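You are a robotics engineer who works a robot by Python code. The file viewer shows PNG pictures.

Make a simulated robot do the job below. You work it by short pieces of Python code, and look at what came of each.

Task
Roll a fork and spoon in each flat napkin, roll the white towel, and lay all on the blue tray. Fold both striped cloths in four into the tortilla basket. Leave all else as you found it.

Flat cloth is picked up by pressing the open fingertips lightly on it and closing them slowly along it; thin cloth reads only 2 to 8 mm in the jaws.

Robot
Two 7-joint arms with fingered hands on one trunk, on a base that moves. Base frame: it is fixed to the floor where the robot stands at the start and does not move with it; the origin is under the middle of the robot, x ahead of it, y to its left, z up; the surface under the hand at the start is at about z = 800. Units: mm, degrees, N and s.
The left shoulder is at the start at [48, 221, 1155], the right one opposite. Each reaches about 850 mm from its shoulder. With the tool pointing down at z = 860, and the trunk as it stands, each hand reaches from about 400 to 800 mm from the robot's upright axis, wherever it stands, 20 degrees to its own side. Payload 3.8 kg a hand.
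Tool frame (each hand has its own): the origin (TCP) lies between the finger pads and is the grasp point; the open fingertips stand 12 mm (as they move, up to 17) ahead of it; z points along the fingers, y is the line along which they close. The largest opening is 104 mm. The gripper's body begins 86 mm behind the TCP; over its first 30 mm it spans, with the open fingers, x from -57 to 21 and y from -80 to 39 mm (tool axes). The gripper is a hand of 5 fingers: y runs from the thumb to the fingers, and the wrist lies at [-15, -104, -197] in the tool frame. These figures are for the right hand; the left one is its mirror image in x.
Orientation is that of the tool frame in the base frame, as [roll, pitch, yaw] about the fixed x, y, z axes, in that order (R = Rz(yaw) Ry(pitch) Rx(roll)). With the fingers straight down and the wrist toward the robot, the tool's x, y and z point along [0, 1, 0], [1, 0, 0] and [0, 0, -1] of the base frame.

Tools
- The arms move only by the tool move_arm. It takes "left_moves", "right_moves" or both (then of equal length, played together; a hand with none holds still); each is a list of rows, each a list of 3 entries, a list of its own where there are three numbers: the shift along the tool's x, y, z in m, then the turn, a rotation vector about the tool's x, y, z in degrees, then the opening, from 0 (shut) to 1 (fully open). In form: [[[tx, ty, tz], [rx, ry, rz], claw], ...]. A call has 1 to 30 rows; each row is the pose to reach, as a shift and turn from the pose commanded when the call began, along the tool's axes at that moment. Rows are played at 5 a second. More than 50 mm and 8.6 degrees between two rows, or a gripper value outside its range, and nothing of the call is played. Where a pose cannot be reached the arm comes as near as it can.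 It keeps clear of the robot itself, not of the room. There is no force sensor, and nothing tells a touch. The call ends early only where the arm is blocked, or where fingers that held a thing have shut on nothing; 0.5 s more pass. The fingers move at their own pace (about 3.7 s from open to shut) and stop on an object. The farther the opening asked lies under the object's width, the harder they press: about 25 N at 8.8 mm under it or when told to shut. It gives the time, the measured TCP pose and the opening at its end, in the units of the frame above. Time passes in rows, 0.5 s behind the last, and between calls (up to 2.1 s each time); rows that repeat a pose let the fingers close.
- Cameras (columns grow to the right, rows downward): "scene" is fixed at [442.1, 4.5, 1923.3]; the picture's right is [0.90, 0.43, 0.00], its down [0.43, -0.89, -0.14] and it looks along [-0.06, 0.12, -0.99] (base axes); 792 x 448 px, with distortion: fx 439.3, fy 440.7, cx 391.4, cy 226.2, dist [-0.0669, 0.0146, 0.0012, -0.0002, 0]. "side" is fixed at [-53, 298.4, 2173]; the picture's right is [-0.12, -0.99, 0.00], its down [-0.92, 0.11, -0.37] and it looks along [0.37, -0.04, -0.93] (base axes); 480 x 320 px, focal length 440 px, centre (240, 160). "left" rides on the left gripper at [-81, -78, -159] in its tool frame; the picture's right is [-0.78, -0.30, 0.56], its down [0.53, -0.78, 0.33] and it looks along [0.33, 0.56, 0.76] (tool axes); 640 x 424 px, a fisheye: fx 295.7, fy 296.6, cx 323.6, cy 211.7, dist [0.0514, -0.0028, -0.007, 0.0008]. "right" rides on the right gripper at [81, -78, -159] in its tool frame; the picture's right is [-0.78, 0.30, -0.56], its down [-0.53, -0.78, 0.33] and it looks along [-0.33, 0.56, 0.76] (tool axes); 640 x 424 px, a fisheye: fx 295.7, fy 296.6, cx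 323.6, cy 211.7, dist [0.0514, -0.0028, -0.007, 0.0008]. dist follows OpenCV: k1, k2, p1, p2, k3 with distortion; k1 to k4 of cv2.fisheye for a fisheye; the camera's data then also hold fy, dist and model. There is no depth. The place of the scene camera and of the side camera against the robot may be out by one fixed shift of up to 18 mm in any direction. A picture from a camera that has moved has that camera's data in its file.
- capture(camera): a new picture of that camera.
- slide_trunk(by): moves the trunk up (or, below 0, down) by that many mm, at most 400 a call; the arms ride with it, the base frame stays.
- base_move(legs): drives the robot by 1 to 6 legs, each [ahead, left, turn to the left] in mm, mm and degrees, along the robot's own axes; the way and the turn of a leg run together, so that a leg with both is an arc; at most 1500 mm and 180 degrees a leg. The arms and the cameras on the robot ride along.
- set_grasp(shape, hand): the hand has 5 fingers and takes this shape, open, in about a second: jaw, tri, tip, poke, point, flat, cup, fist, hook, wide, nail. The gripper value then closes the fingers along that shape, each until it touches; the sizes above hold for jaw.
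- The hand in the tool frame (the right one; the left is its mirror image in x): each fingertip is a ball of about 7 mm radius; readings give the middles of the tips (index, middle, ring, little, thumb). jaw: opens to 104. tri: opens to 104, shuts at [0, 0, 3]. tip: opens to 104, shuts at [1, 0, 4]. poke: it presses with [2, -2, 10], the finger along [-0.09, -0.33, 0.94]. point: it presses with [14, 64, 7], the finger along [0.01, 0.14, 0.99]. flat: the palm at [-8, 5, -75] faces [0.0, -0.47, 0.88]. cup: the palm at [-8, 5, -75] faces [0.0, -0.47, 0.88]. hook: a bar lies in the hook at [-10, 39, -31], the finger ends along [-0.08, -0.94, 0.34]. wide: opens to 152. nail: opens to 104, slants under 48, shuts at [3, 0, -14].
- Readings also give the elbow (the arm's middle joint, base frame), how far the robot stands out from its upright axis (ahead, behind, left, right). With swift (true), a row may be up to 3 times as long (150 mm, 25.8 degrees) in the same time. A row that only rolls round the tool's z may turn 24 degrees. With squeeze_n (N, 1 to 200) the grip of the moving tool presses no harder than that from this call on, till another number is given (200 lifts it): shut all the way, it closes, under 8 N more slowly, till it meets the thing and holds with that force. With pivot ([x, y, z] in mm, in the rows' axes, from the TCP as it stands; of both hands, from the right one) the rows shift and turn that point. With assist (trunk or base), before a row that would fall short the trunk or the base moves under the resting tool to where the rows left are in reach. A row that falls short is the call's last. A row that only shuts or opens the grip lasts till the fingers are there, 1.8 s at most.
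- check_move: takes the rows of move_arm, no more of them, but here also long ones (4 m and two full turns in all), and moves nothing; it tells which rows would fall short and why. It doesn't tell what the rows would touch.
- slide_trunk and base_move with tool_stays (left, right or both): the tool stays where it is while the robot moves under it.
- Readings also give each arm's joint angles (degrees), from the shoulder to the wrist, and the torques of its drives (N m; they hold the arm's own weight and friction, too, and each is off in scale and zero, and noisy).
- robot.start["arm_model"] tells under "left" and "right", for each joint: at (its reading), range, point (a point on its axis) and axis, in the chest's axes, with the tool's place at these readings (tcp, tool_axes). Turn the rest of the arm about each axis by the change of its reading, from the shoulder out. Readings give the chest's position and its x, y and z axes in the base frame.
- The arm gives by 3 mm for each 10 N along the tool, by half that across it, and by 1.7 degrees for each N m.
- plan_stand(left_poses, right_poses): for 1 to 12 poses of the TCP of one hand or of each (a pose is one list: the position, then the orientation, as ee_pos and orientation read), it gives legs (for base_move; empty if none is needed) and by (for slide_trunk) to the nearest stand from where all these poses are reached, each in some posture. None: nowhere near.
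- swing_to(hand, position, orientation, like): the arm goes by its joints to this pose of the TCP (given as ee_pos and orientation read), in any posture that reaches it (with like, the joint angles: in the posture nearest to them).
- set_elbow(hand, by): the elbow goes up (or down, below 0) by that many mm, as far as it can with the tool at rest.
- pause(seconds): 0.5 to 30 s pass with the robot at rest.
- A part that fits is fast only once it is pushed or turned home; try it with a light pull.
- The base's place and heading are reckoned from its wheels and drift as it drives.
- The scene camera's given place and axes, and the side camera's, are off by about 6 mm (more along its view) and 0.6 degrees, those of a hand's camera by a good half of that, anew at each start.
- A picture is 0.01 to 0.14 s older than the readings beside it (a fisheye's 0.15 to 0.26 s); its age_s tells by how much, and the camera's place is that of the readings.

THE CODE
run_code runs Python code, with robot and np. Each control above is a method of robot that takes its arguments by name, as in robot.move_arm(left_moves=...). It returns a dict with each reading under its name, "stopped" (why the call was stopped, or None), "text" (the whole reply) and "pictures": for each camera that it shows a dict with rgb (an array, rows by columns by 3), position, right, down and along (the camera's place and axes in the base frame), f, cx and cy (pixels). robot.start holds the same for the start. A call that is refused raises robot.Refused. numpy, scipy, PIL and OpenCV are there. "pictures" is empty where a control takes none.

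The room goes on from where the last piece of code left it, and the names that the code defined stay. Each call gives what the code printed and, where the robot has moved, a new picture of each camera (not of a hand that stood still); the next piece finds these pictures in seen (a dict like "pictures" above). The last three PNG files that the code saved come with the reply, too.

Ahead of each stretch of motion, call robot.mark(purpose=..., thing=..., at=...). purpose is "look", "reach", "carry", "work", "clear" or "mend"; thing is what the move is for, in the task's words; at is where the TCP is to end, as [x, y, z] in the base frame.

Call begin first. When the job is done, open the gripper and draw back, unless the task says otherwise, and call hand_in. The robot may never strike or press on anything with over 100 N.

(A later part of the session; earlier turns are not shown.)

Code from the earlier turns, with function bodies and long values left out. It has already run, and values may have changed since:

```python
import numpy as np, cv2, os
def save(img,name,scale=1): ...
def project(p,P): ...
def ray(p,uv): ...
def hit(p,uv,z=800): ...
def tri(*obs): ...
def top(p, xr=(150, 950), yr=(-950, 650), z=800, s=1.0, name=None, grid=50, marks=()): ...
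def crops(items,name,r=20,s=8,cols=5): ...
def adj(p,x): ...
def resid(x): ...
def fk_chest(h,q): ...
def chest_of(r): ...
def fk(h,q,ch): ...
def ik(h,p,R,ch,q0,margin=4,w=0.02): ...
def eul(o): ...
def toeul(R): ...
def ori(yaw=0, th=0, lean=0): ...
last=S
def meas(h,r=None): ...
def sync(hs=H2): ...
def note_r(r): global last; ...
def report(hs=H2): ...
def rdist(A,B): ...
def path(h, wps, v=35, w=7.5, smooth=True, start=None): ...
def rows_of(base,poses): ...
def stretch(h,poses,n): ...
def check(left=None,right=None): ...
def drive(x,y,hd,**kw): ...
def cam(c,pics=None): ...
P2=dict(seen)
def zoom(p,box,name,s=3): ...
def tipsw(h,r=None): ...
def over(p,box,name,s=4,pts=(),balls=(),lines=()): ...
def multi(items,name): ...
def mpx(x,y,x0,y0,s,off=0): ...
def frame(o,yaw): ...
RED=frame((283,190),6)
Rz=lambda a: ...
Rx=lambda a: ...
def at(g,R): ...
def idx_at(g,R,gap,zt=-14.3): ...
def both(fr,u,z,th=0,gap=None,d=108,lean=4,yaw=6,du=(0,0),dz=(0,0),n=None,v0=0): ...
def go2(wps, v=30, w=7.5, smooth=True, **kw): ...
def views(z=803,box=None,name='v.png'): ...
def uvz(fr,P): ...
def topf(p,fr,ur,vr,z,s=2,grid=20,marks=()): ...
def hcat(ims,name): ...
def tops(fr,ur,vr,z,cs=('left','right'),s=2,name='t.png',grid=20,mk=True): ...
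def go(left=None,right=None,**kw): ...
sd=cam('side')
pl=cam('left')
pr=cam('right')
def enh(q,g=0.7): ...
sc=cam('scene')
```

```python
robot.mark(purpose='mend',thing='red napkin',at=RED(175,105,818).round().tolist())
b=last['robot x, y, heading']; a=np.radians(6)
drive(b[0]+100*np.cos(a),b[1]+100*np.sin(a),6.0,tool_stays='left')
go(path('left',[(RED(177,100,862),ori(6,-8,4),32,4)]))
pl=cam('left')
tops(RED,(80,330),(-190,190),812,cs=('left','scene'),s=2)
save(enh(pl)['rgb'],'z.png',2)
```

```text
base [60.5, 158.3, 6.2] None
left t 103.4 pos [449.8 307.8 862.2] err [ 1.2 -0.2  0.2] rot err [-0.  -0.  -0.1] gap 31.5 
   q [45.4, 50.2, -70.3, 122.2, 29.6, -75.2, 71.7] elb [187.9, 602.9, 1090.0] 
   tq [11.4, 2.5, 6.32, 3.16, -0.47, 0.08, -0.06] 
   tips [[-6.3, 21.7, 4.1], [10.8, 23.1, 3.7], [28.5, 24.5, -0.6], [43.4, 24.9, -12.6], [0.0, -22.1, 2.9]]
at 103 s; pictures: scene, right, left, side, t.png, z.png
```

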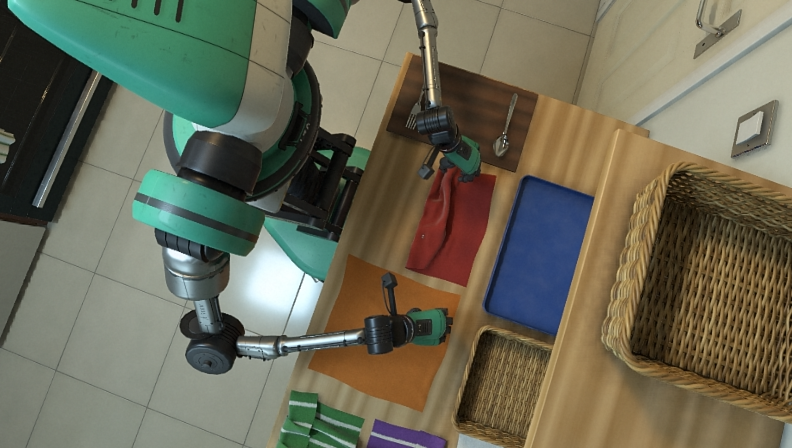

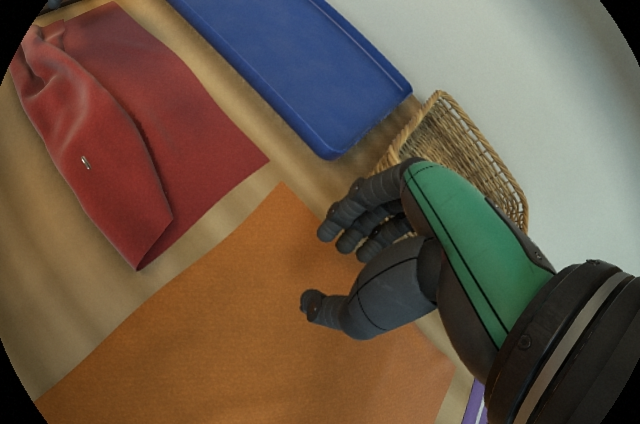

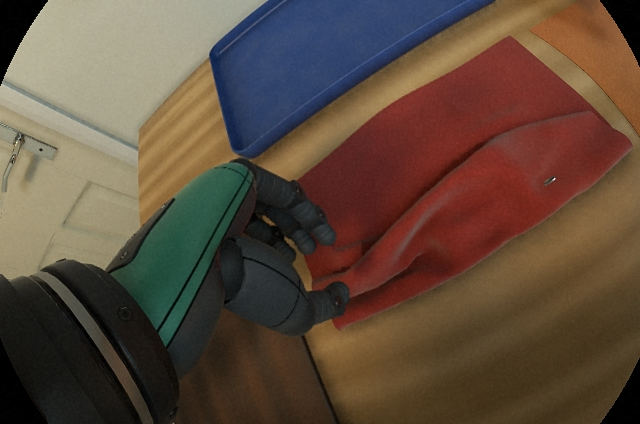

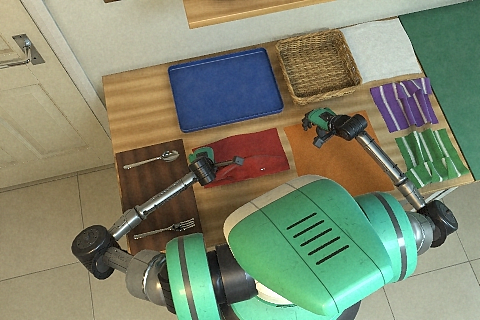

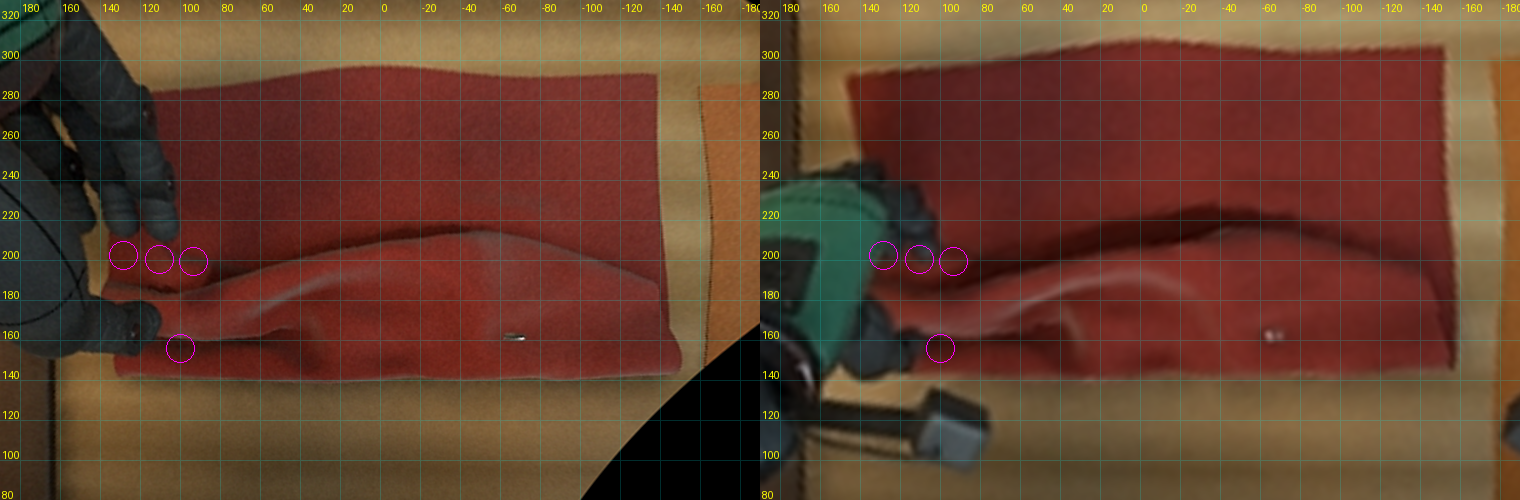

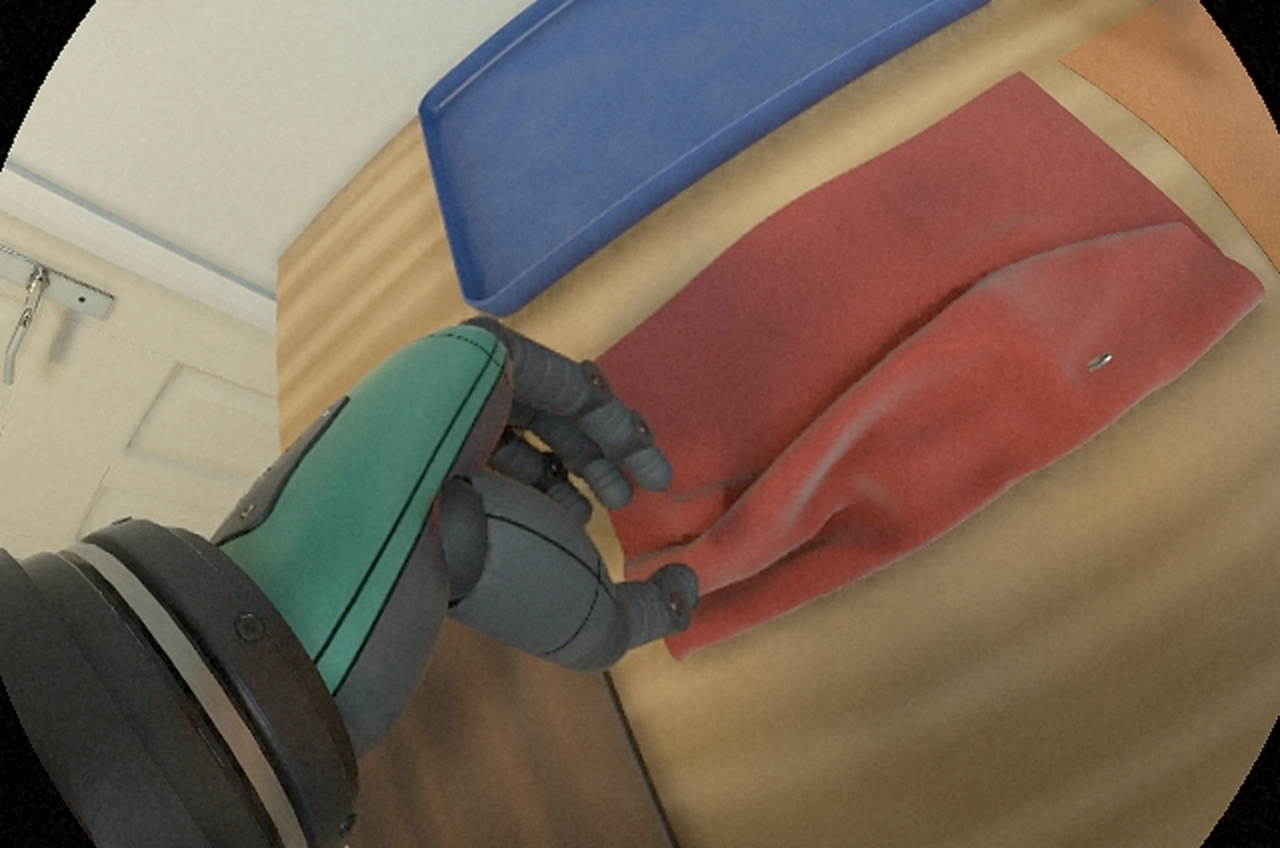

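```python
go(path('left',[(RED(176,98,816),ori(6,-6,4),32,3),(RED(188,98,814),ori(6,-4,4),4,6),(None,None,0,2)],smooth=False),squeeze_n=10)
go(path('left',[(RED(192,98,834),ori(6,-18,4),0,3),(RED(204,98,850),ori(6,-34,4),0,3),(RED(220,98,842),ori(6,-46,4),0,3)]))
pl,pr=cam('left'),cam('right')
multi([(enh(pl),(100,0,640,424),1.6),(enh(pr),(0,0,300,280),2.4)],'m.png')
tops(RED,(80,330),(-190,190),812,cs=('left','scene'),s=2)
```

```text
left t 106.9 pos [460.3 307.6 813.5] err [ 0.6  0.5 -0.5] rot err [ 0.1  0.1 -0.2] gap 0.0 
   q [40.8, 47.8, -72.9, 116.1, 19.1, -68.3, 73.8] elb [180.9, 593.0, 1071.0] 
   tq [10.38, 2.95, 5.68, 3.66, -0.56, 0.1, -0.03] 
   tips [[-6.6, 2.8, 4.8], [11.5, 0.7, 5.5], [27.5, -1.0, 0.0], [42.2, 0.9, -12.5], [-0.5, -8.7, 4.7]]
left t 109.3 pos [492.6 310.6 841.5] err [ 1.   0.1 -0.5] rot err [-0.2 -0.  -0.1] gap 0.0 
   q [57.3, 27.6, -66.6, 75.1, 67.0, -90.8, 44.1] elb [277.9, 517.0, 1089.3] 
   tq [15.41, 1.52, 5.78, 3.21, 0.04, -0.07, 0.02] 
   tips [[-6.6, 2.8, 4.8], [11.5, 0.7, 5.5], [27.5, -1.0, 0.0], [42.2, 0.9, -12.5], [-0.5, -8.7, 4.7]]
at 109 s; pictures: scene, left, side, m.png, t.png
```

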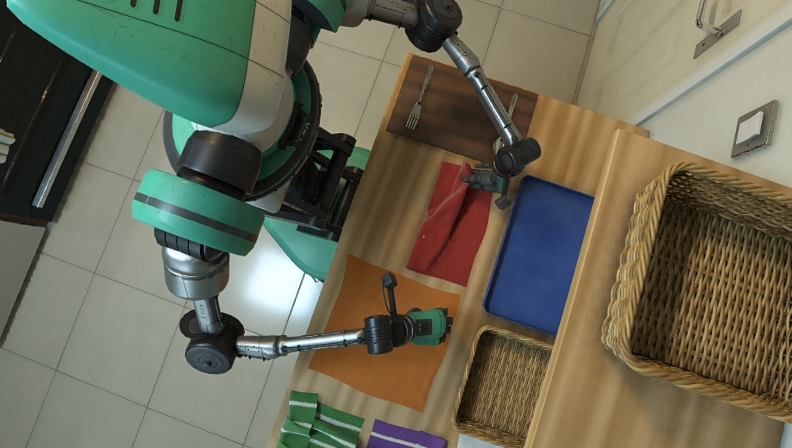

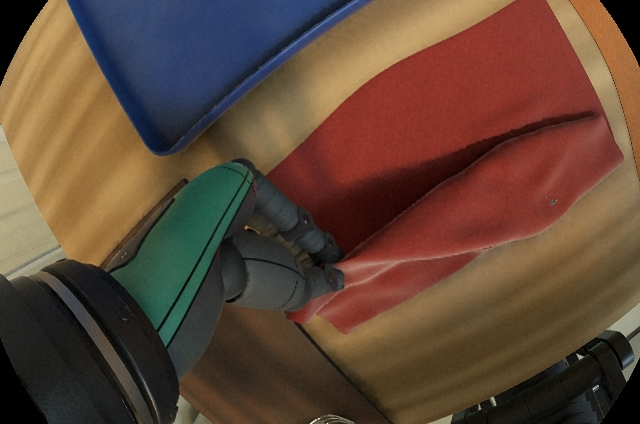

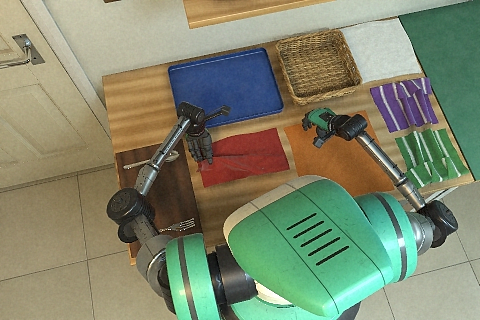

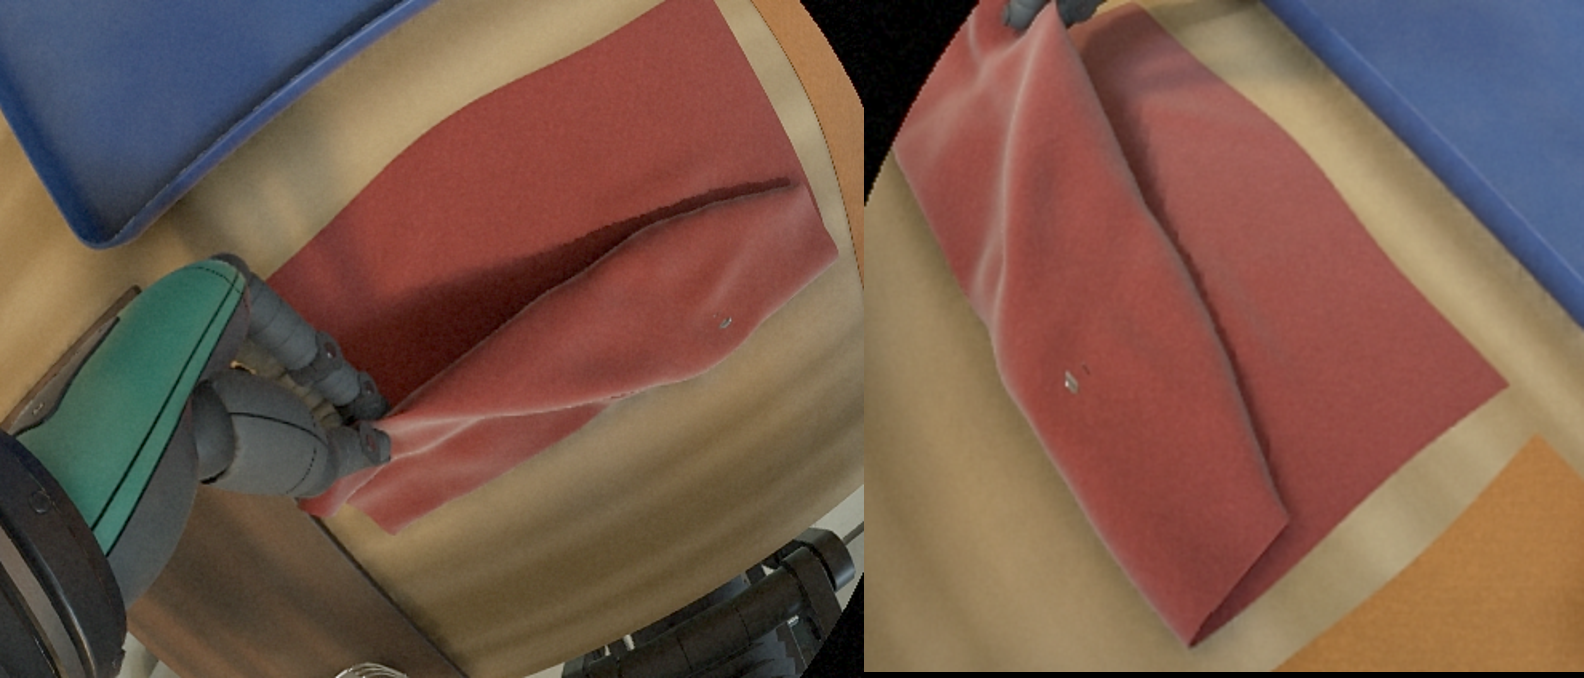

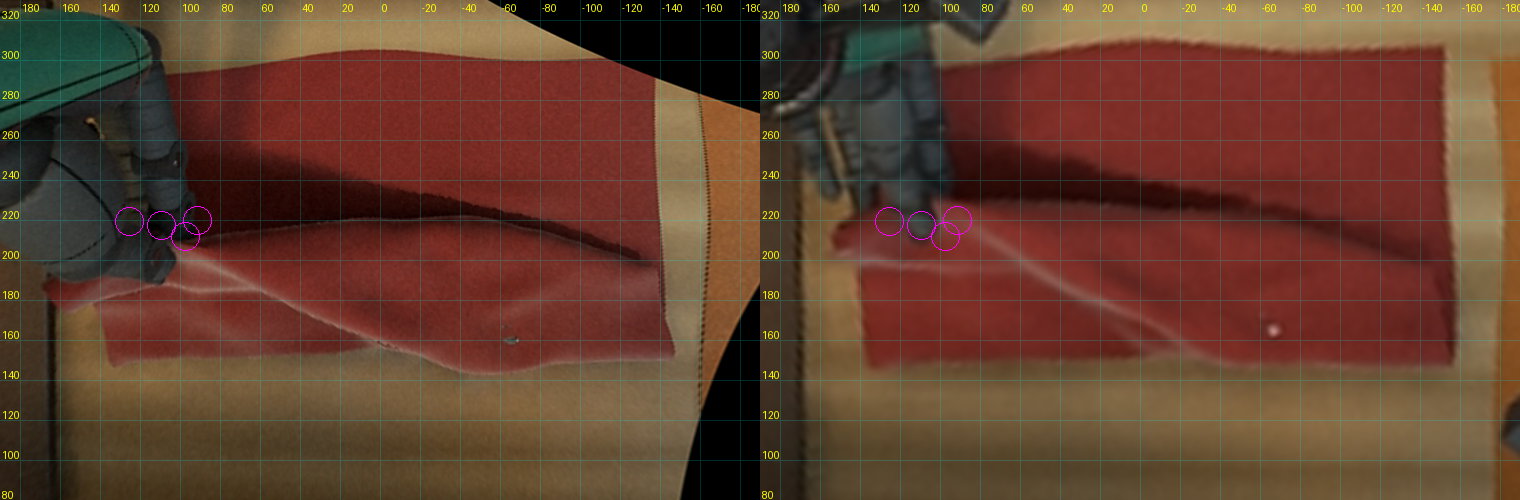

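```python
go(path('left',[(RED(217,98,824),ori(6,-46,4),0,3),(RED(219,98,828),ori(6,-46,4),24,5),(RED(238,98,846),ori(6,-40,4),34,3)]))
robot.mark(purpose='reach',thing='red napkin',at=RED(185,85,812).round().tolist())
go2([both(RED,195,872,-5,66,d=92,lean=9,n=7,v0=-4)])
pl,pr=views()
tops(RED,(80,330),(-190,190),812,cs=('left','right'),s=2)
```

```text
left t 112.9 pos [510.4 312.2 845.8] err [ 0.9 -0.1 -0.2] rot err [-0.  -0.2 -0.2] gap 31.2 
   q [57.4, 28.8, -66.2, 78.0, 63.2, -87.6, 45.2] elb [275.0, 523.0, 1091.2] 
   tq [15.29, 1.59, 6.52, 3.46, -0.04, 0.01, 0.0] 
   tips [[-6.4, 23.1, 5.2], [10.7, 23.7, 4.0], [28.4, 25.8, -0.2], [42.5, 26.9, -12.1], [0.8, -24.8, 3.7]]
left t 114.9 pos [468.2 298.2 871.8] err [ 0.5  0.3 -0.2] rot err [0.1 0.2 0.2] gap 66.9 
   q [44.6, 50.0, -68.5, 121.3, 28.5, -70.6, 73.4] elb [186.9, 603.2, 1090.2] 
   tq [11.35, 2.69, 6.52, 3.31, -0.48, 0.21, -0.06] 
   tips [[-6.3, 39.9, 4.9], [10.4, 39.6, 3.1], [27.3, 39.8, -0.5], [42.2, 41.5, -11.5], [-0.5, -41.0, 2.6]]
right t 114.9 pos [487.7 115.  872.1] err [0.7 0.1 0.1] rot err [ 0.1 -0.1  0.1] gap 66.5 
   q [10.0, 24.9, -29.9, 121.4, 12.1, -82.4, 42.4] elb [181.1, -160.0, 972.9] 
   tq [5.14, 1.68, 3.9, 3.71, -0.4, 0.27, -0.05] 
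   tips [[5.8, 38.6, 4.0], [-10.8, 40.1, 4.7], [-27.4, 41.3, -0.3], [-42.5, 41.4, -12.0], [-0.3, -40.5, 2.7]]
at 115 s; pictures: scene, right, left, side, v.png, t.png
```

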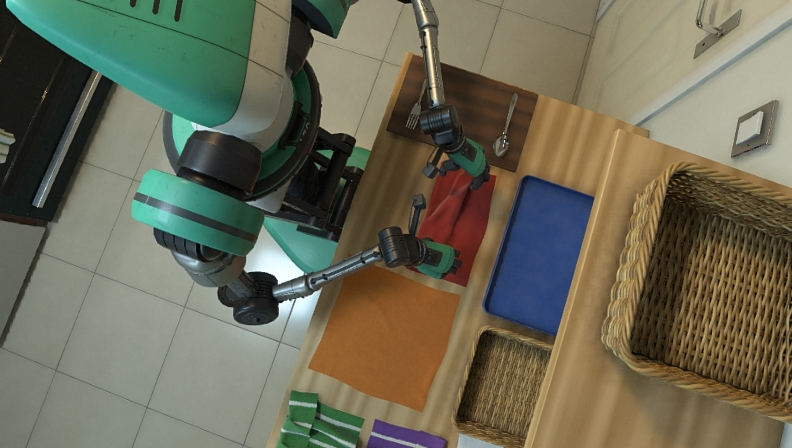

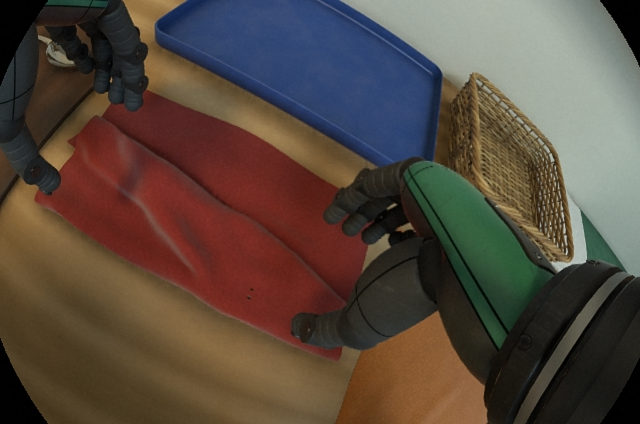

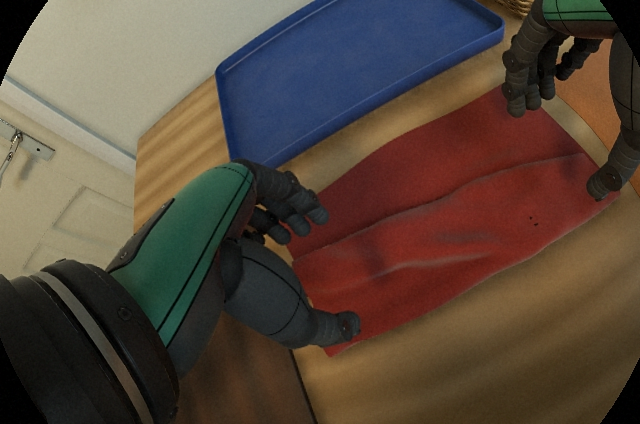

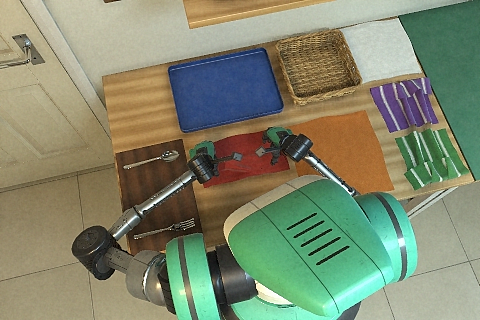

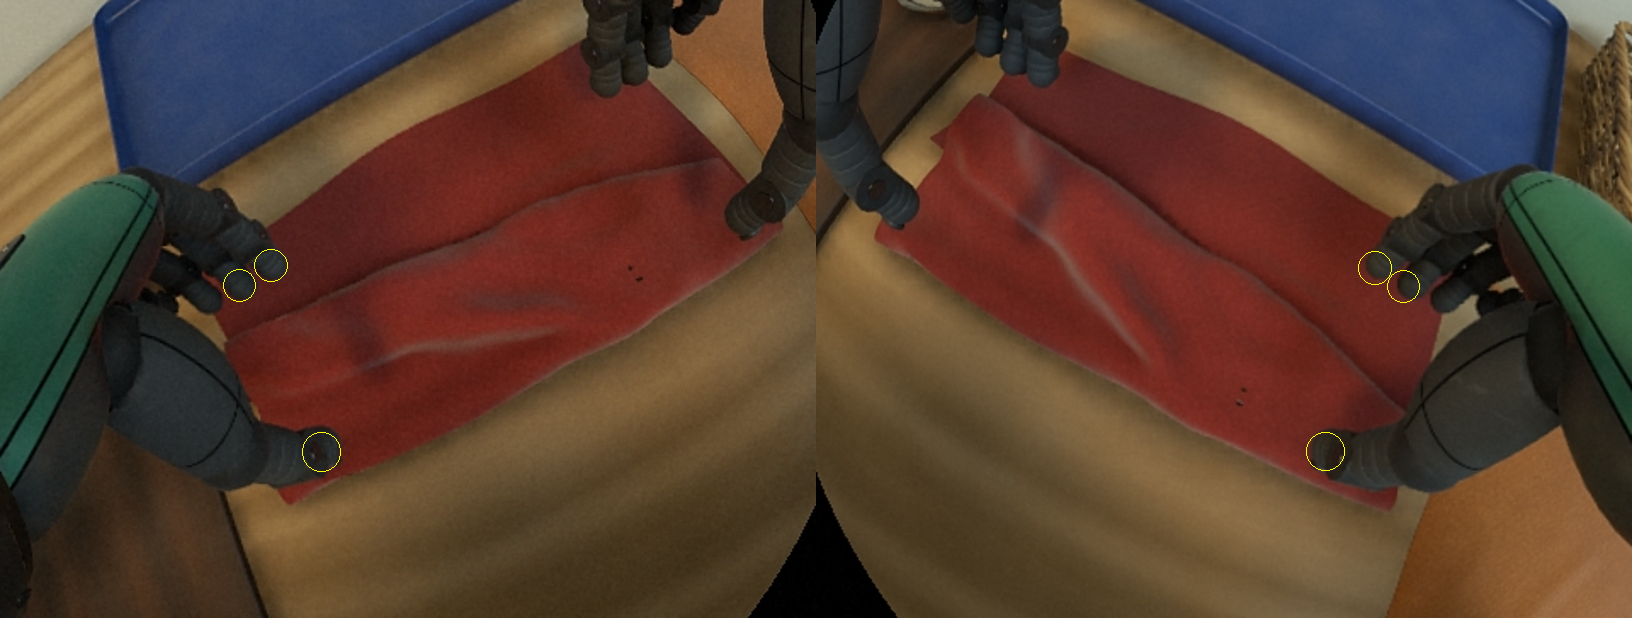

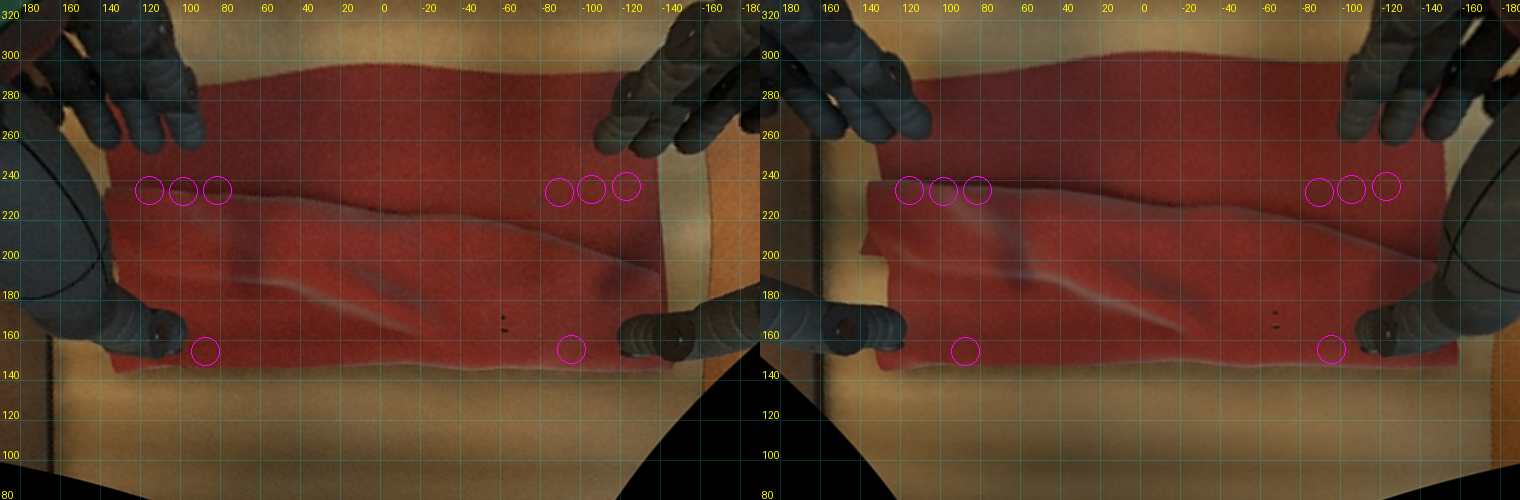

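```python
robot.mark(purpose='work',thing='red napkin',at=RED(150,0,826).round().tolist())
go2([[(RED(200,5,858),ori(6,-3,3),50,5),(RED(150,-235,880),ori(20,0,-4),60,None)],
     [(RED(200,2,815),ori(6,-2,3),50,4),(RED(140,-245,872),ori(25,0,-4),60,None)]])
pl,pr=cam('left'),cam('right')
multi([(enh(pl),(100,0,640,424),1.6),(enh(pr),(0,0,300,280),2.4)],'m.png')
```

```text
left t 117.1 pos [482.8 212.9 814.6] err [ 1.1  0.  -0.4] rot err [ 0.  -0.1 -0.1] gap 50.5 
   q [44.4, 29.5, -77.4, 106.5, 13.0, -76.6, 77.8] elb [232.1, 519.1, 1042.1] 
   tq [11.35, -0.26, 5.7, 4.37, -0.76, 0.16, 0.0] 
   tips [[-6.0, 32.1, 3.9], [11.2, 32.8, 3.8], [26.9, 33.0, 1.1], [41.3, 34.2, -12.4], [0.5, -33.0, 2.8]]
right t 117.1 pos [448.5 -39.  872.1] err [0.7 0.  0.1] rot err [-0.  -0.1 -0.1] gap 60.4 
   q [-20.9, 54.6, -0.1, 131.6, 41.5, -55.8, 17.3] elb [95.8, -299.0, 1072.9] 
   tq [1.91, 8.59, 6.42, 2.83, -0.35, 0.27, 0.03] 
   tips [[6.4, 36.7, 4.1], [-11.3, 37.7, 3.6], [-27.3, 38.5, 0.1], [-42.8, 40.3, -11.7], [0.5, -37.5, 2.9]]
at 117 s; pictures: scene, right, left, side, m.png
```

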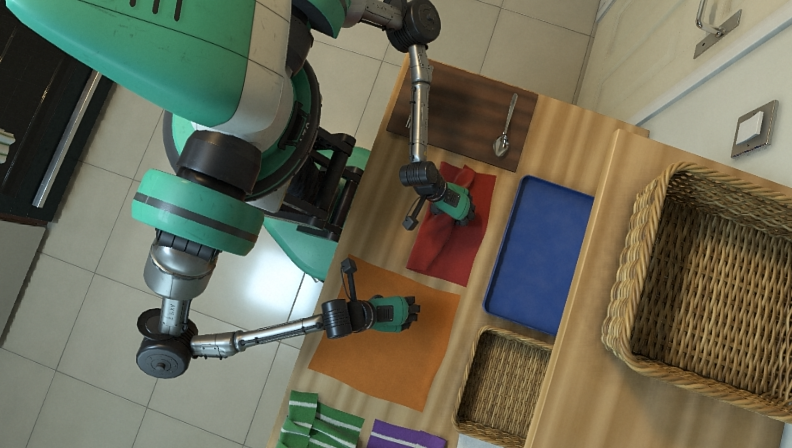

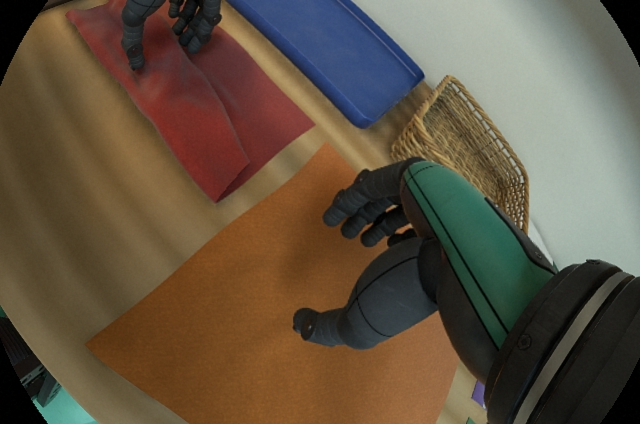

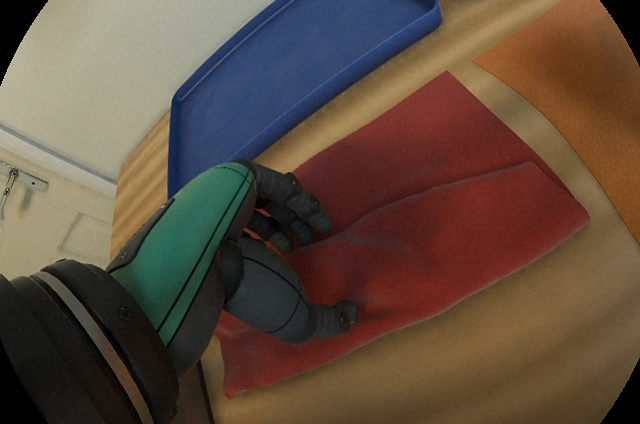

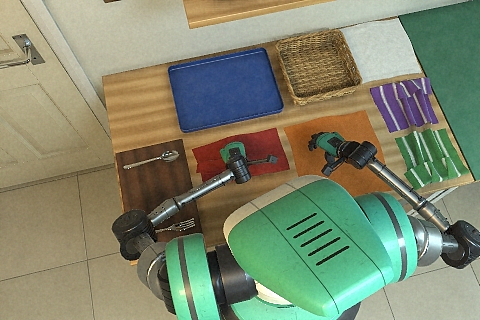

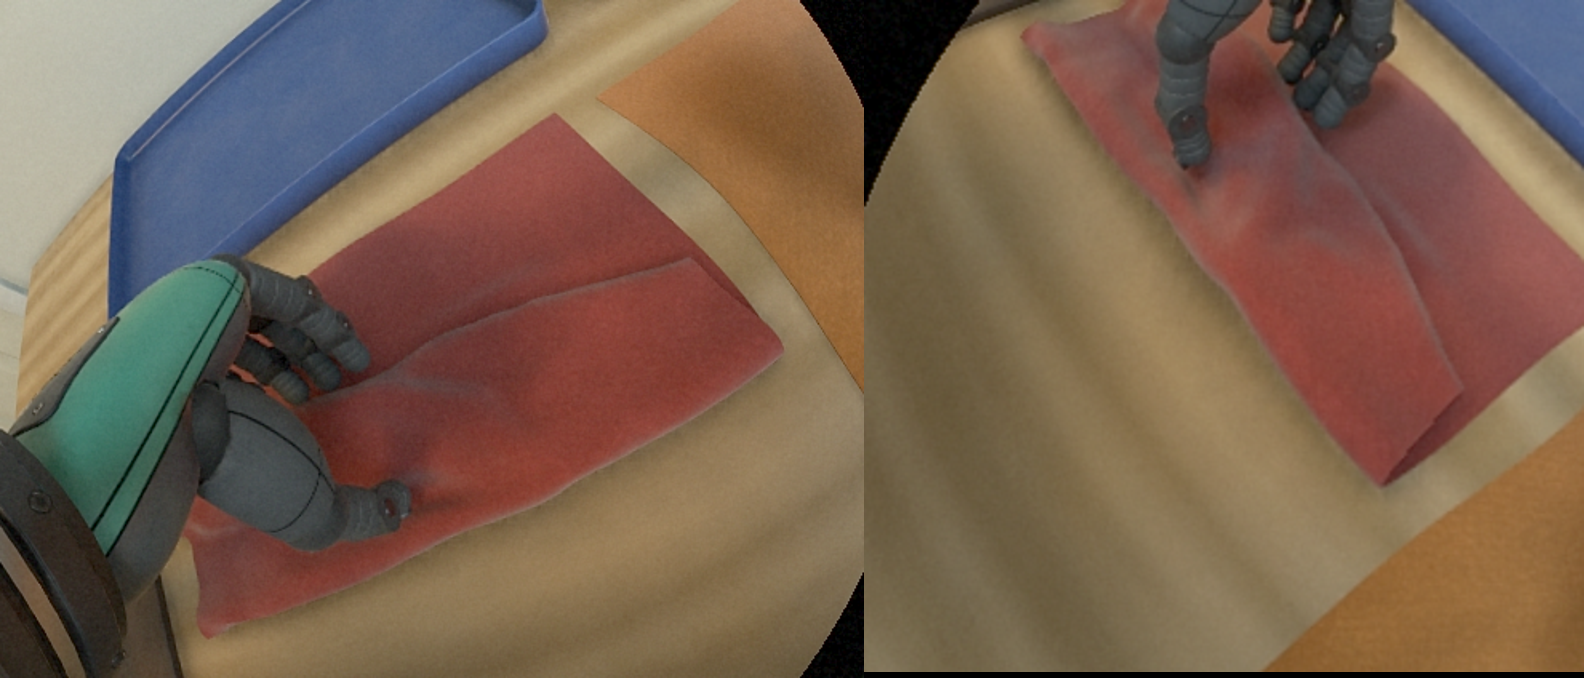

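```python
go(path('left',[(RED(197,2,814),ori(6,0,3),4,9),(None,None,0,2)],smooth=False),squeeze_n=10)
go(path('left',[(RED(194,2,828),ori(6,-3,3),0,2),(RED(150,2,828),ori(6,-10,3),0,5)]))
pl,pr=cam('left'),cam('right')
multi([(enh(pl),(100,0,640,424),1.6),(enh(pr),(0,0,300,280),2.4)],'m.png')
tops(RED,(60,330),(-190,190),812,cs=('left','scene'),s=2)
```

```text
left t 119.8 pos [479.3 212.8 813.5] err [ 0.6  0.2 -0.5] rot err [-0.   0.3 -0.1] gap 3.4 
   q [44.5, 30.1, -78.9, 107.7, 10.7, -76.4, 79.7] elb [229.9, 522.0, 1042.0] 
   tq [11.72, -0.06, 5.98, 4.16, -0.78, 0.09, -0.02] 
   tips [[-7.6, 8.3, 4.2], [10.1, 7.7, 2.9], [28.2, 4.5, 0.2], [42.9, 6.7, -12.1], [1.0, -3.9, 1.1]]
left t 121.7 pos [432.7 208.2 828.3] err [0.7 0.5 0.3] rot err [ 0.1 -0.  -0. ] gap 3.0 
   q [44.4, 31.2, -76.9, 113.4, 21.3, -83.7, 78.1] elb [229.1, 527.2, 1045.3] 
   tq [11.58, -0.24, 5.52, 3.96, -0.49, 0.13, -0.08] 
   tips [[-7.6, 8.3, 4.2], [10.1, 7.7, 2.9], [28.2, 4.5, 0.2], [42.9, 5.9, -11.3], [1.0, -3.9, 1.1]]
at 122 s; pictures: scene, left, side, m.png, t.png
```

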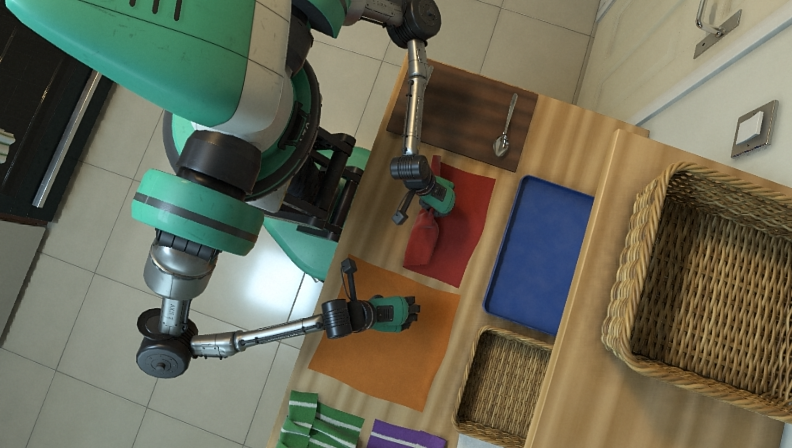

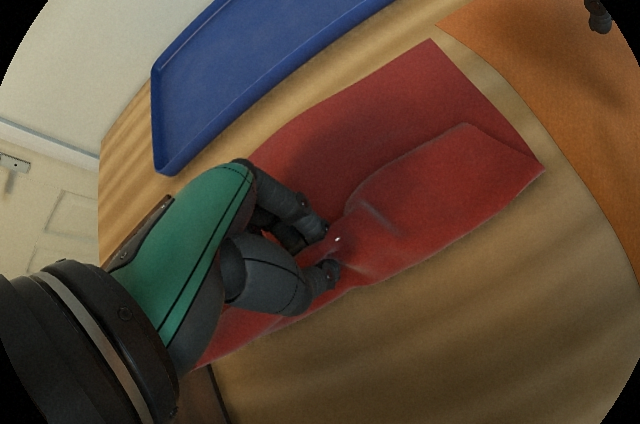

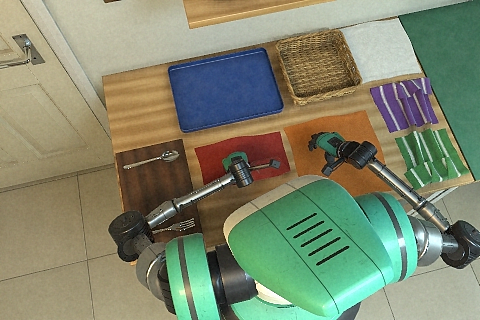

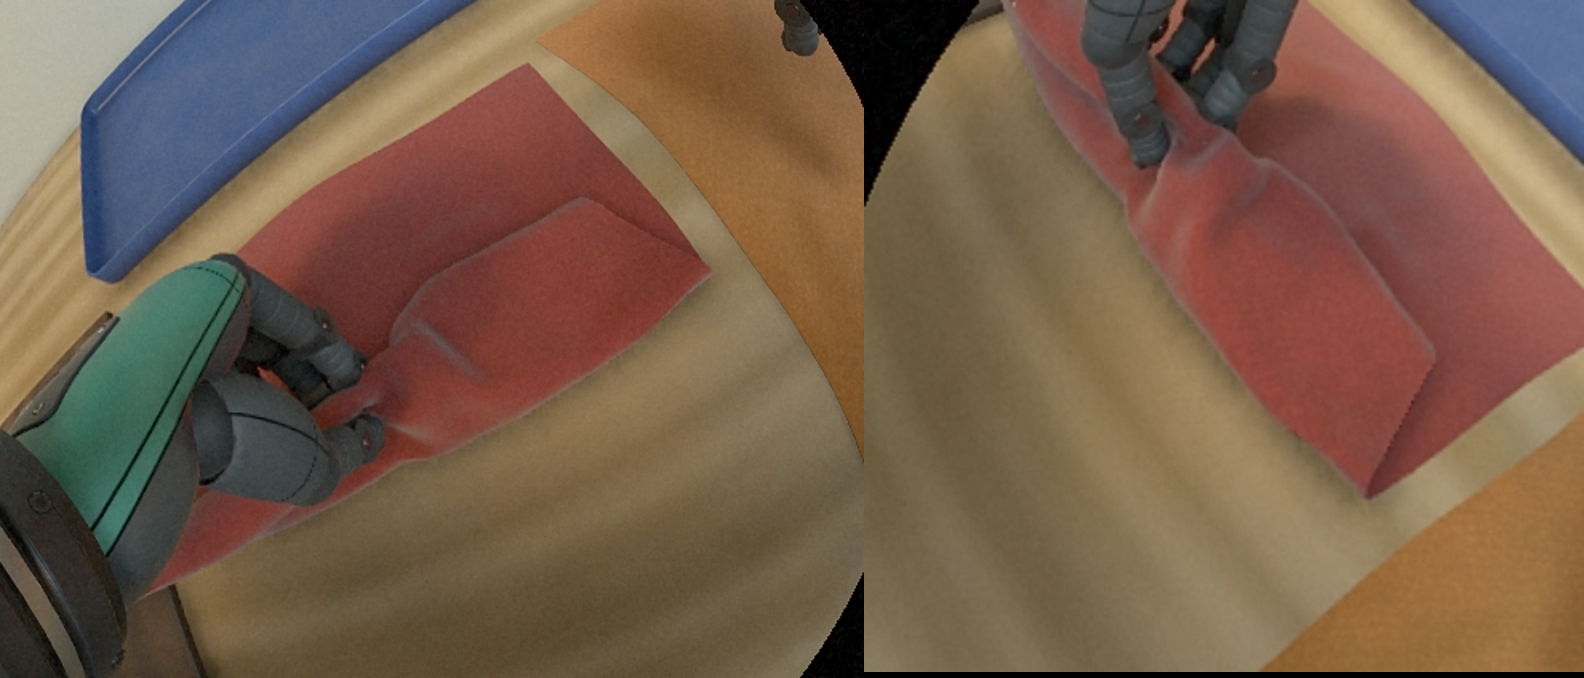

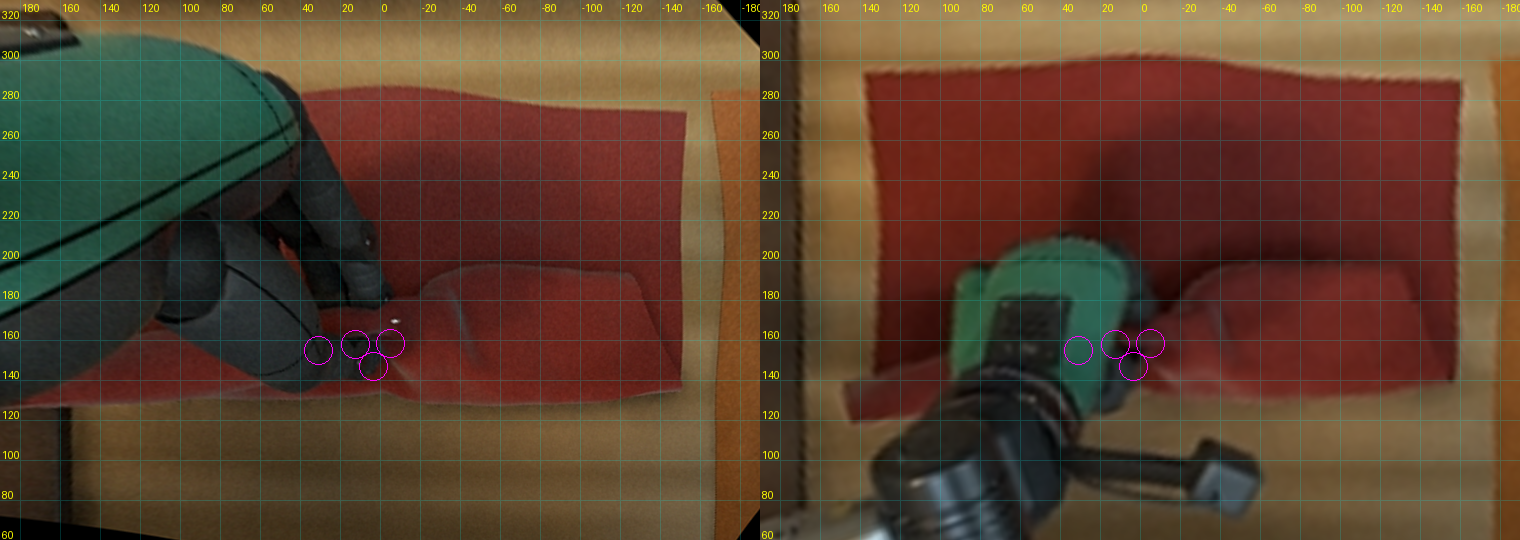

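```python
go(path('left',[(RED(157,2,822),ori(-2,-8,6),0,2),(RED(160,2,816),ori(-5,-6,7),0,2),(RED(160,2,817),None,36,7),(RED(160,8,858),ori(2,-3,7),50,3)]))
robot.mark(purpose='reach',thing='red napkin',at=RED(162,92,812).round().tolist())
go2([[(RED(162,92,862),ori(6,0,10),60,5),(RED(164,-75,865),ori(6,0,-10),70,None)]])
pl,pr=views()
tops(RED,(60,330),(-190,190),812,cs=('left','right'),s=2)
```

```text
left t 129.0 pos [441.8 215.2 857.4] err [ 0.5  0.5 -0.6] rot err [ 0.1 -0.  -0.1] gap 48.3 
   q [43.3, 37.1, -74.8, 120.4, 17.2, -78.1, 76.6] elb [213.9, 552.0, 1053.0] 
   tq [10.35, 0.28, 5.56, 4.3, -0.7, 0.15, 0.0] 
   tips [[-6.1, 32.2, 4.6], [10.8, 32.1, 4.5], [28.0, 32.5, 0.1], [43.2, 34.2, -12.7], [0.4, -33.3, 2.7]]
left t 130.6 pos [434.6 299.5 862.1] err [0.1 1.1 0.1] rot err [ 0.1  0.  -0.1] gap 60.8 
   q [39.3, 55.3, -71.3, 128.7, 16.7, -67.3, 80.3] elb [158.0, 618.1, 1092.2] 
   tq [9.29, 2.93, 5.72, 3.8, -0.62, 0.16, -0.02] 
   tips [[-5.8, 37.2, 4.4], [10.5, 36.7, 4.6], [28.0, 37.6, 0.5], [43.1, 39.6, -12.2], [-0.2, -38.4, 3.2]]
right t 130.6 pos [454.  133.7 865.3] err [0.1 1.1 0.3] rot err [-0.   0.1  0.1] gap 69.9 
   q [0.7, 22.5, -31.4, 127.1, 1.6, -77.6, 43.4] elb [136.2, -153.0, 963.0] 
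   tq [3.13, 0.0, 2.24, 4.29, -0.57, 0.24, 0.02] 
   tips [[5.7, 42.0, 4.3], [-11.6, 42.6, 4.2], [-28.2, 42.4, -0.6], [-42.2, 44.0, -13.0], [0.3, -43.8, 3.0]]
at 131 s; pictures: scene, right, left, side, v.png, t.png
```

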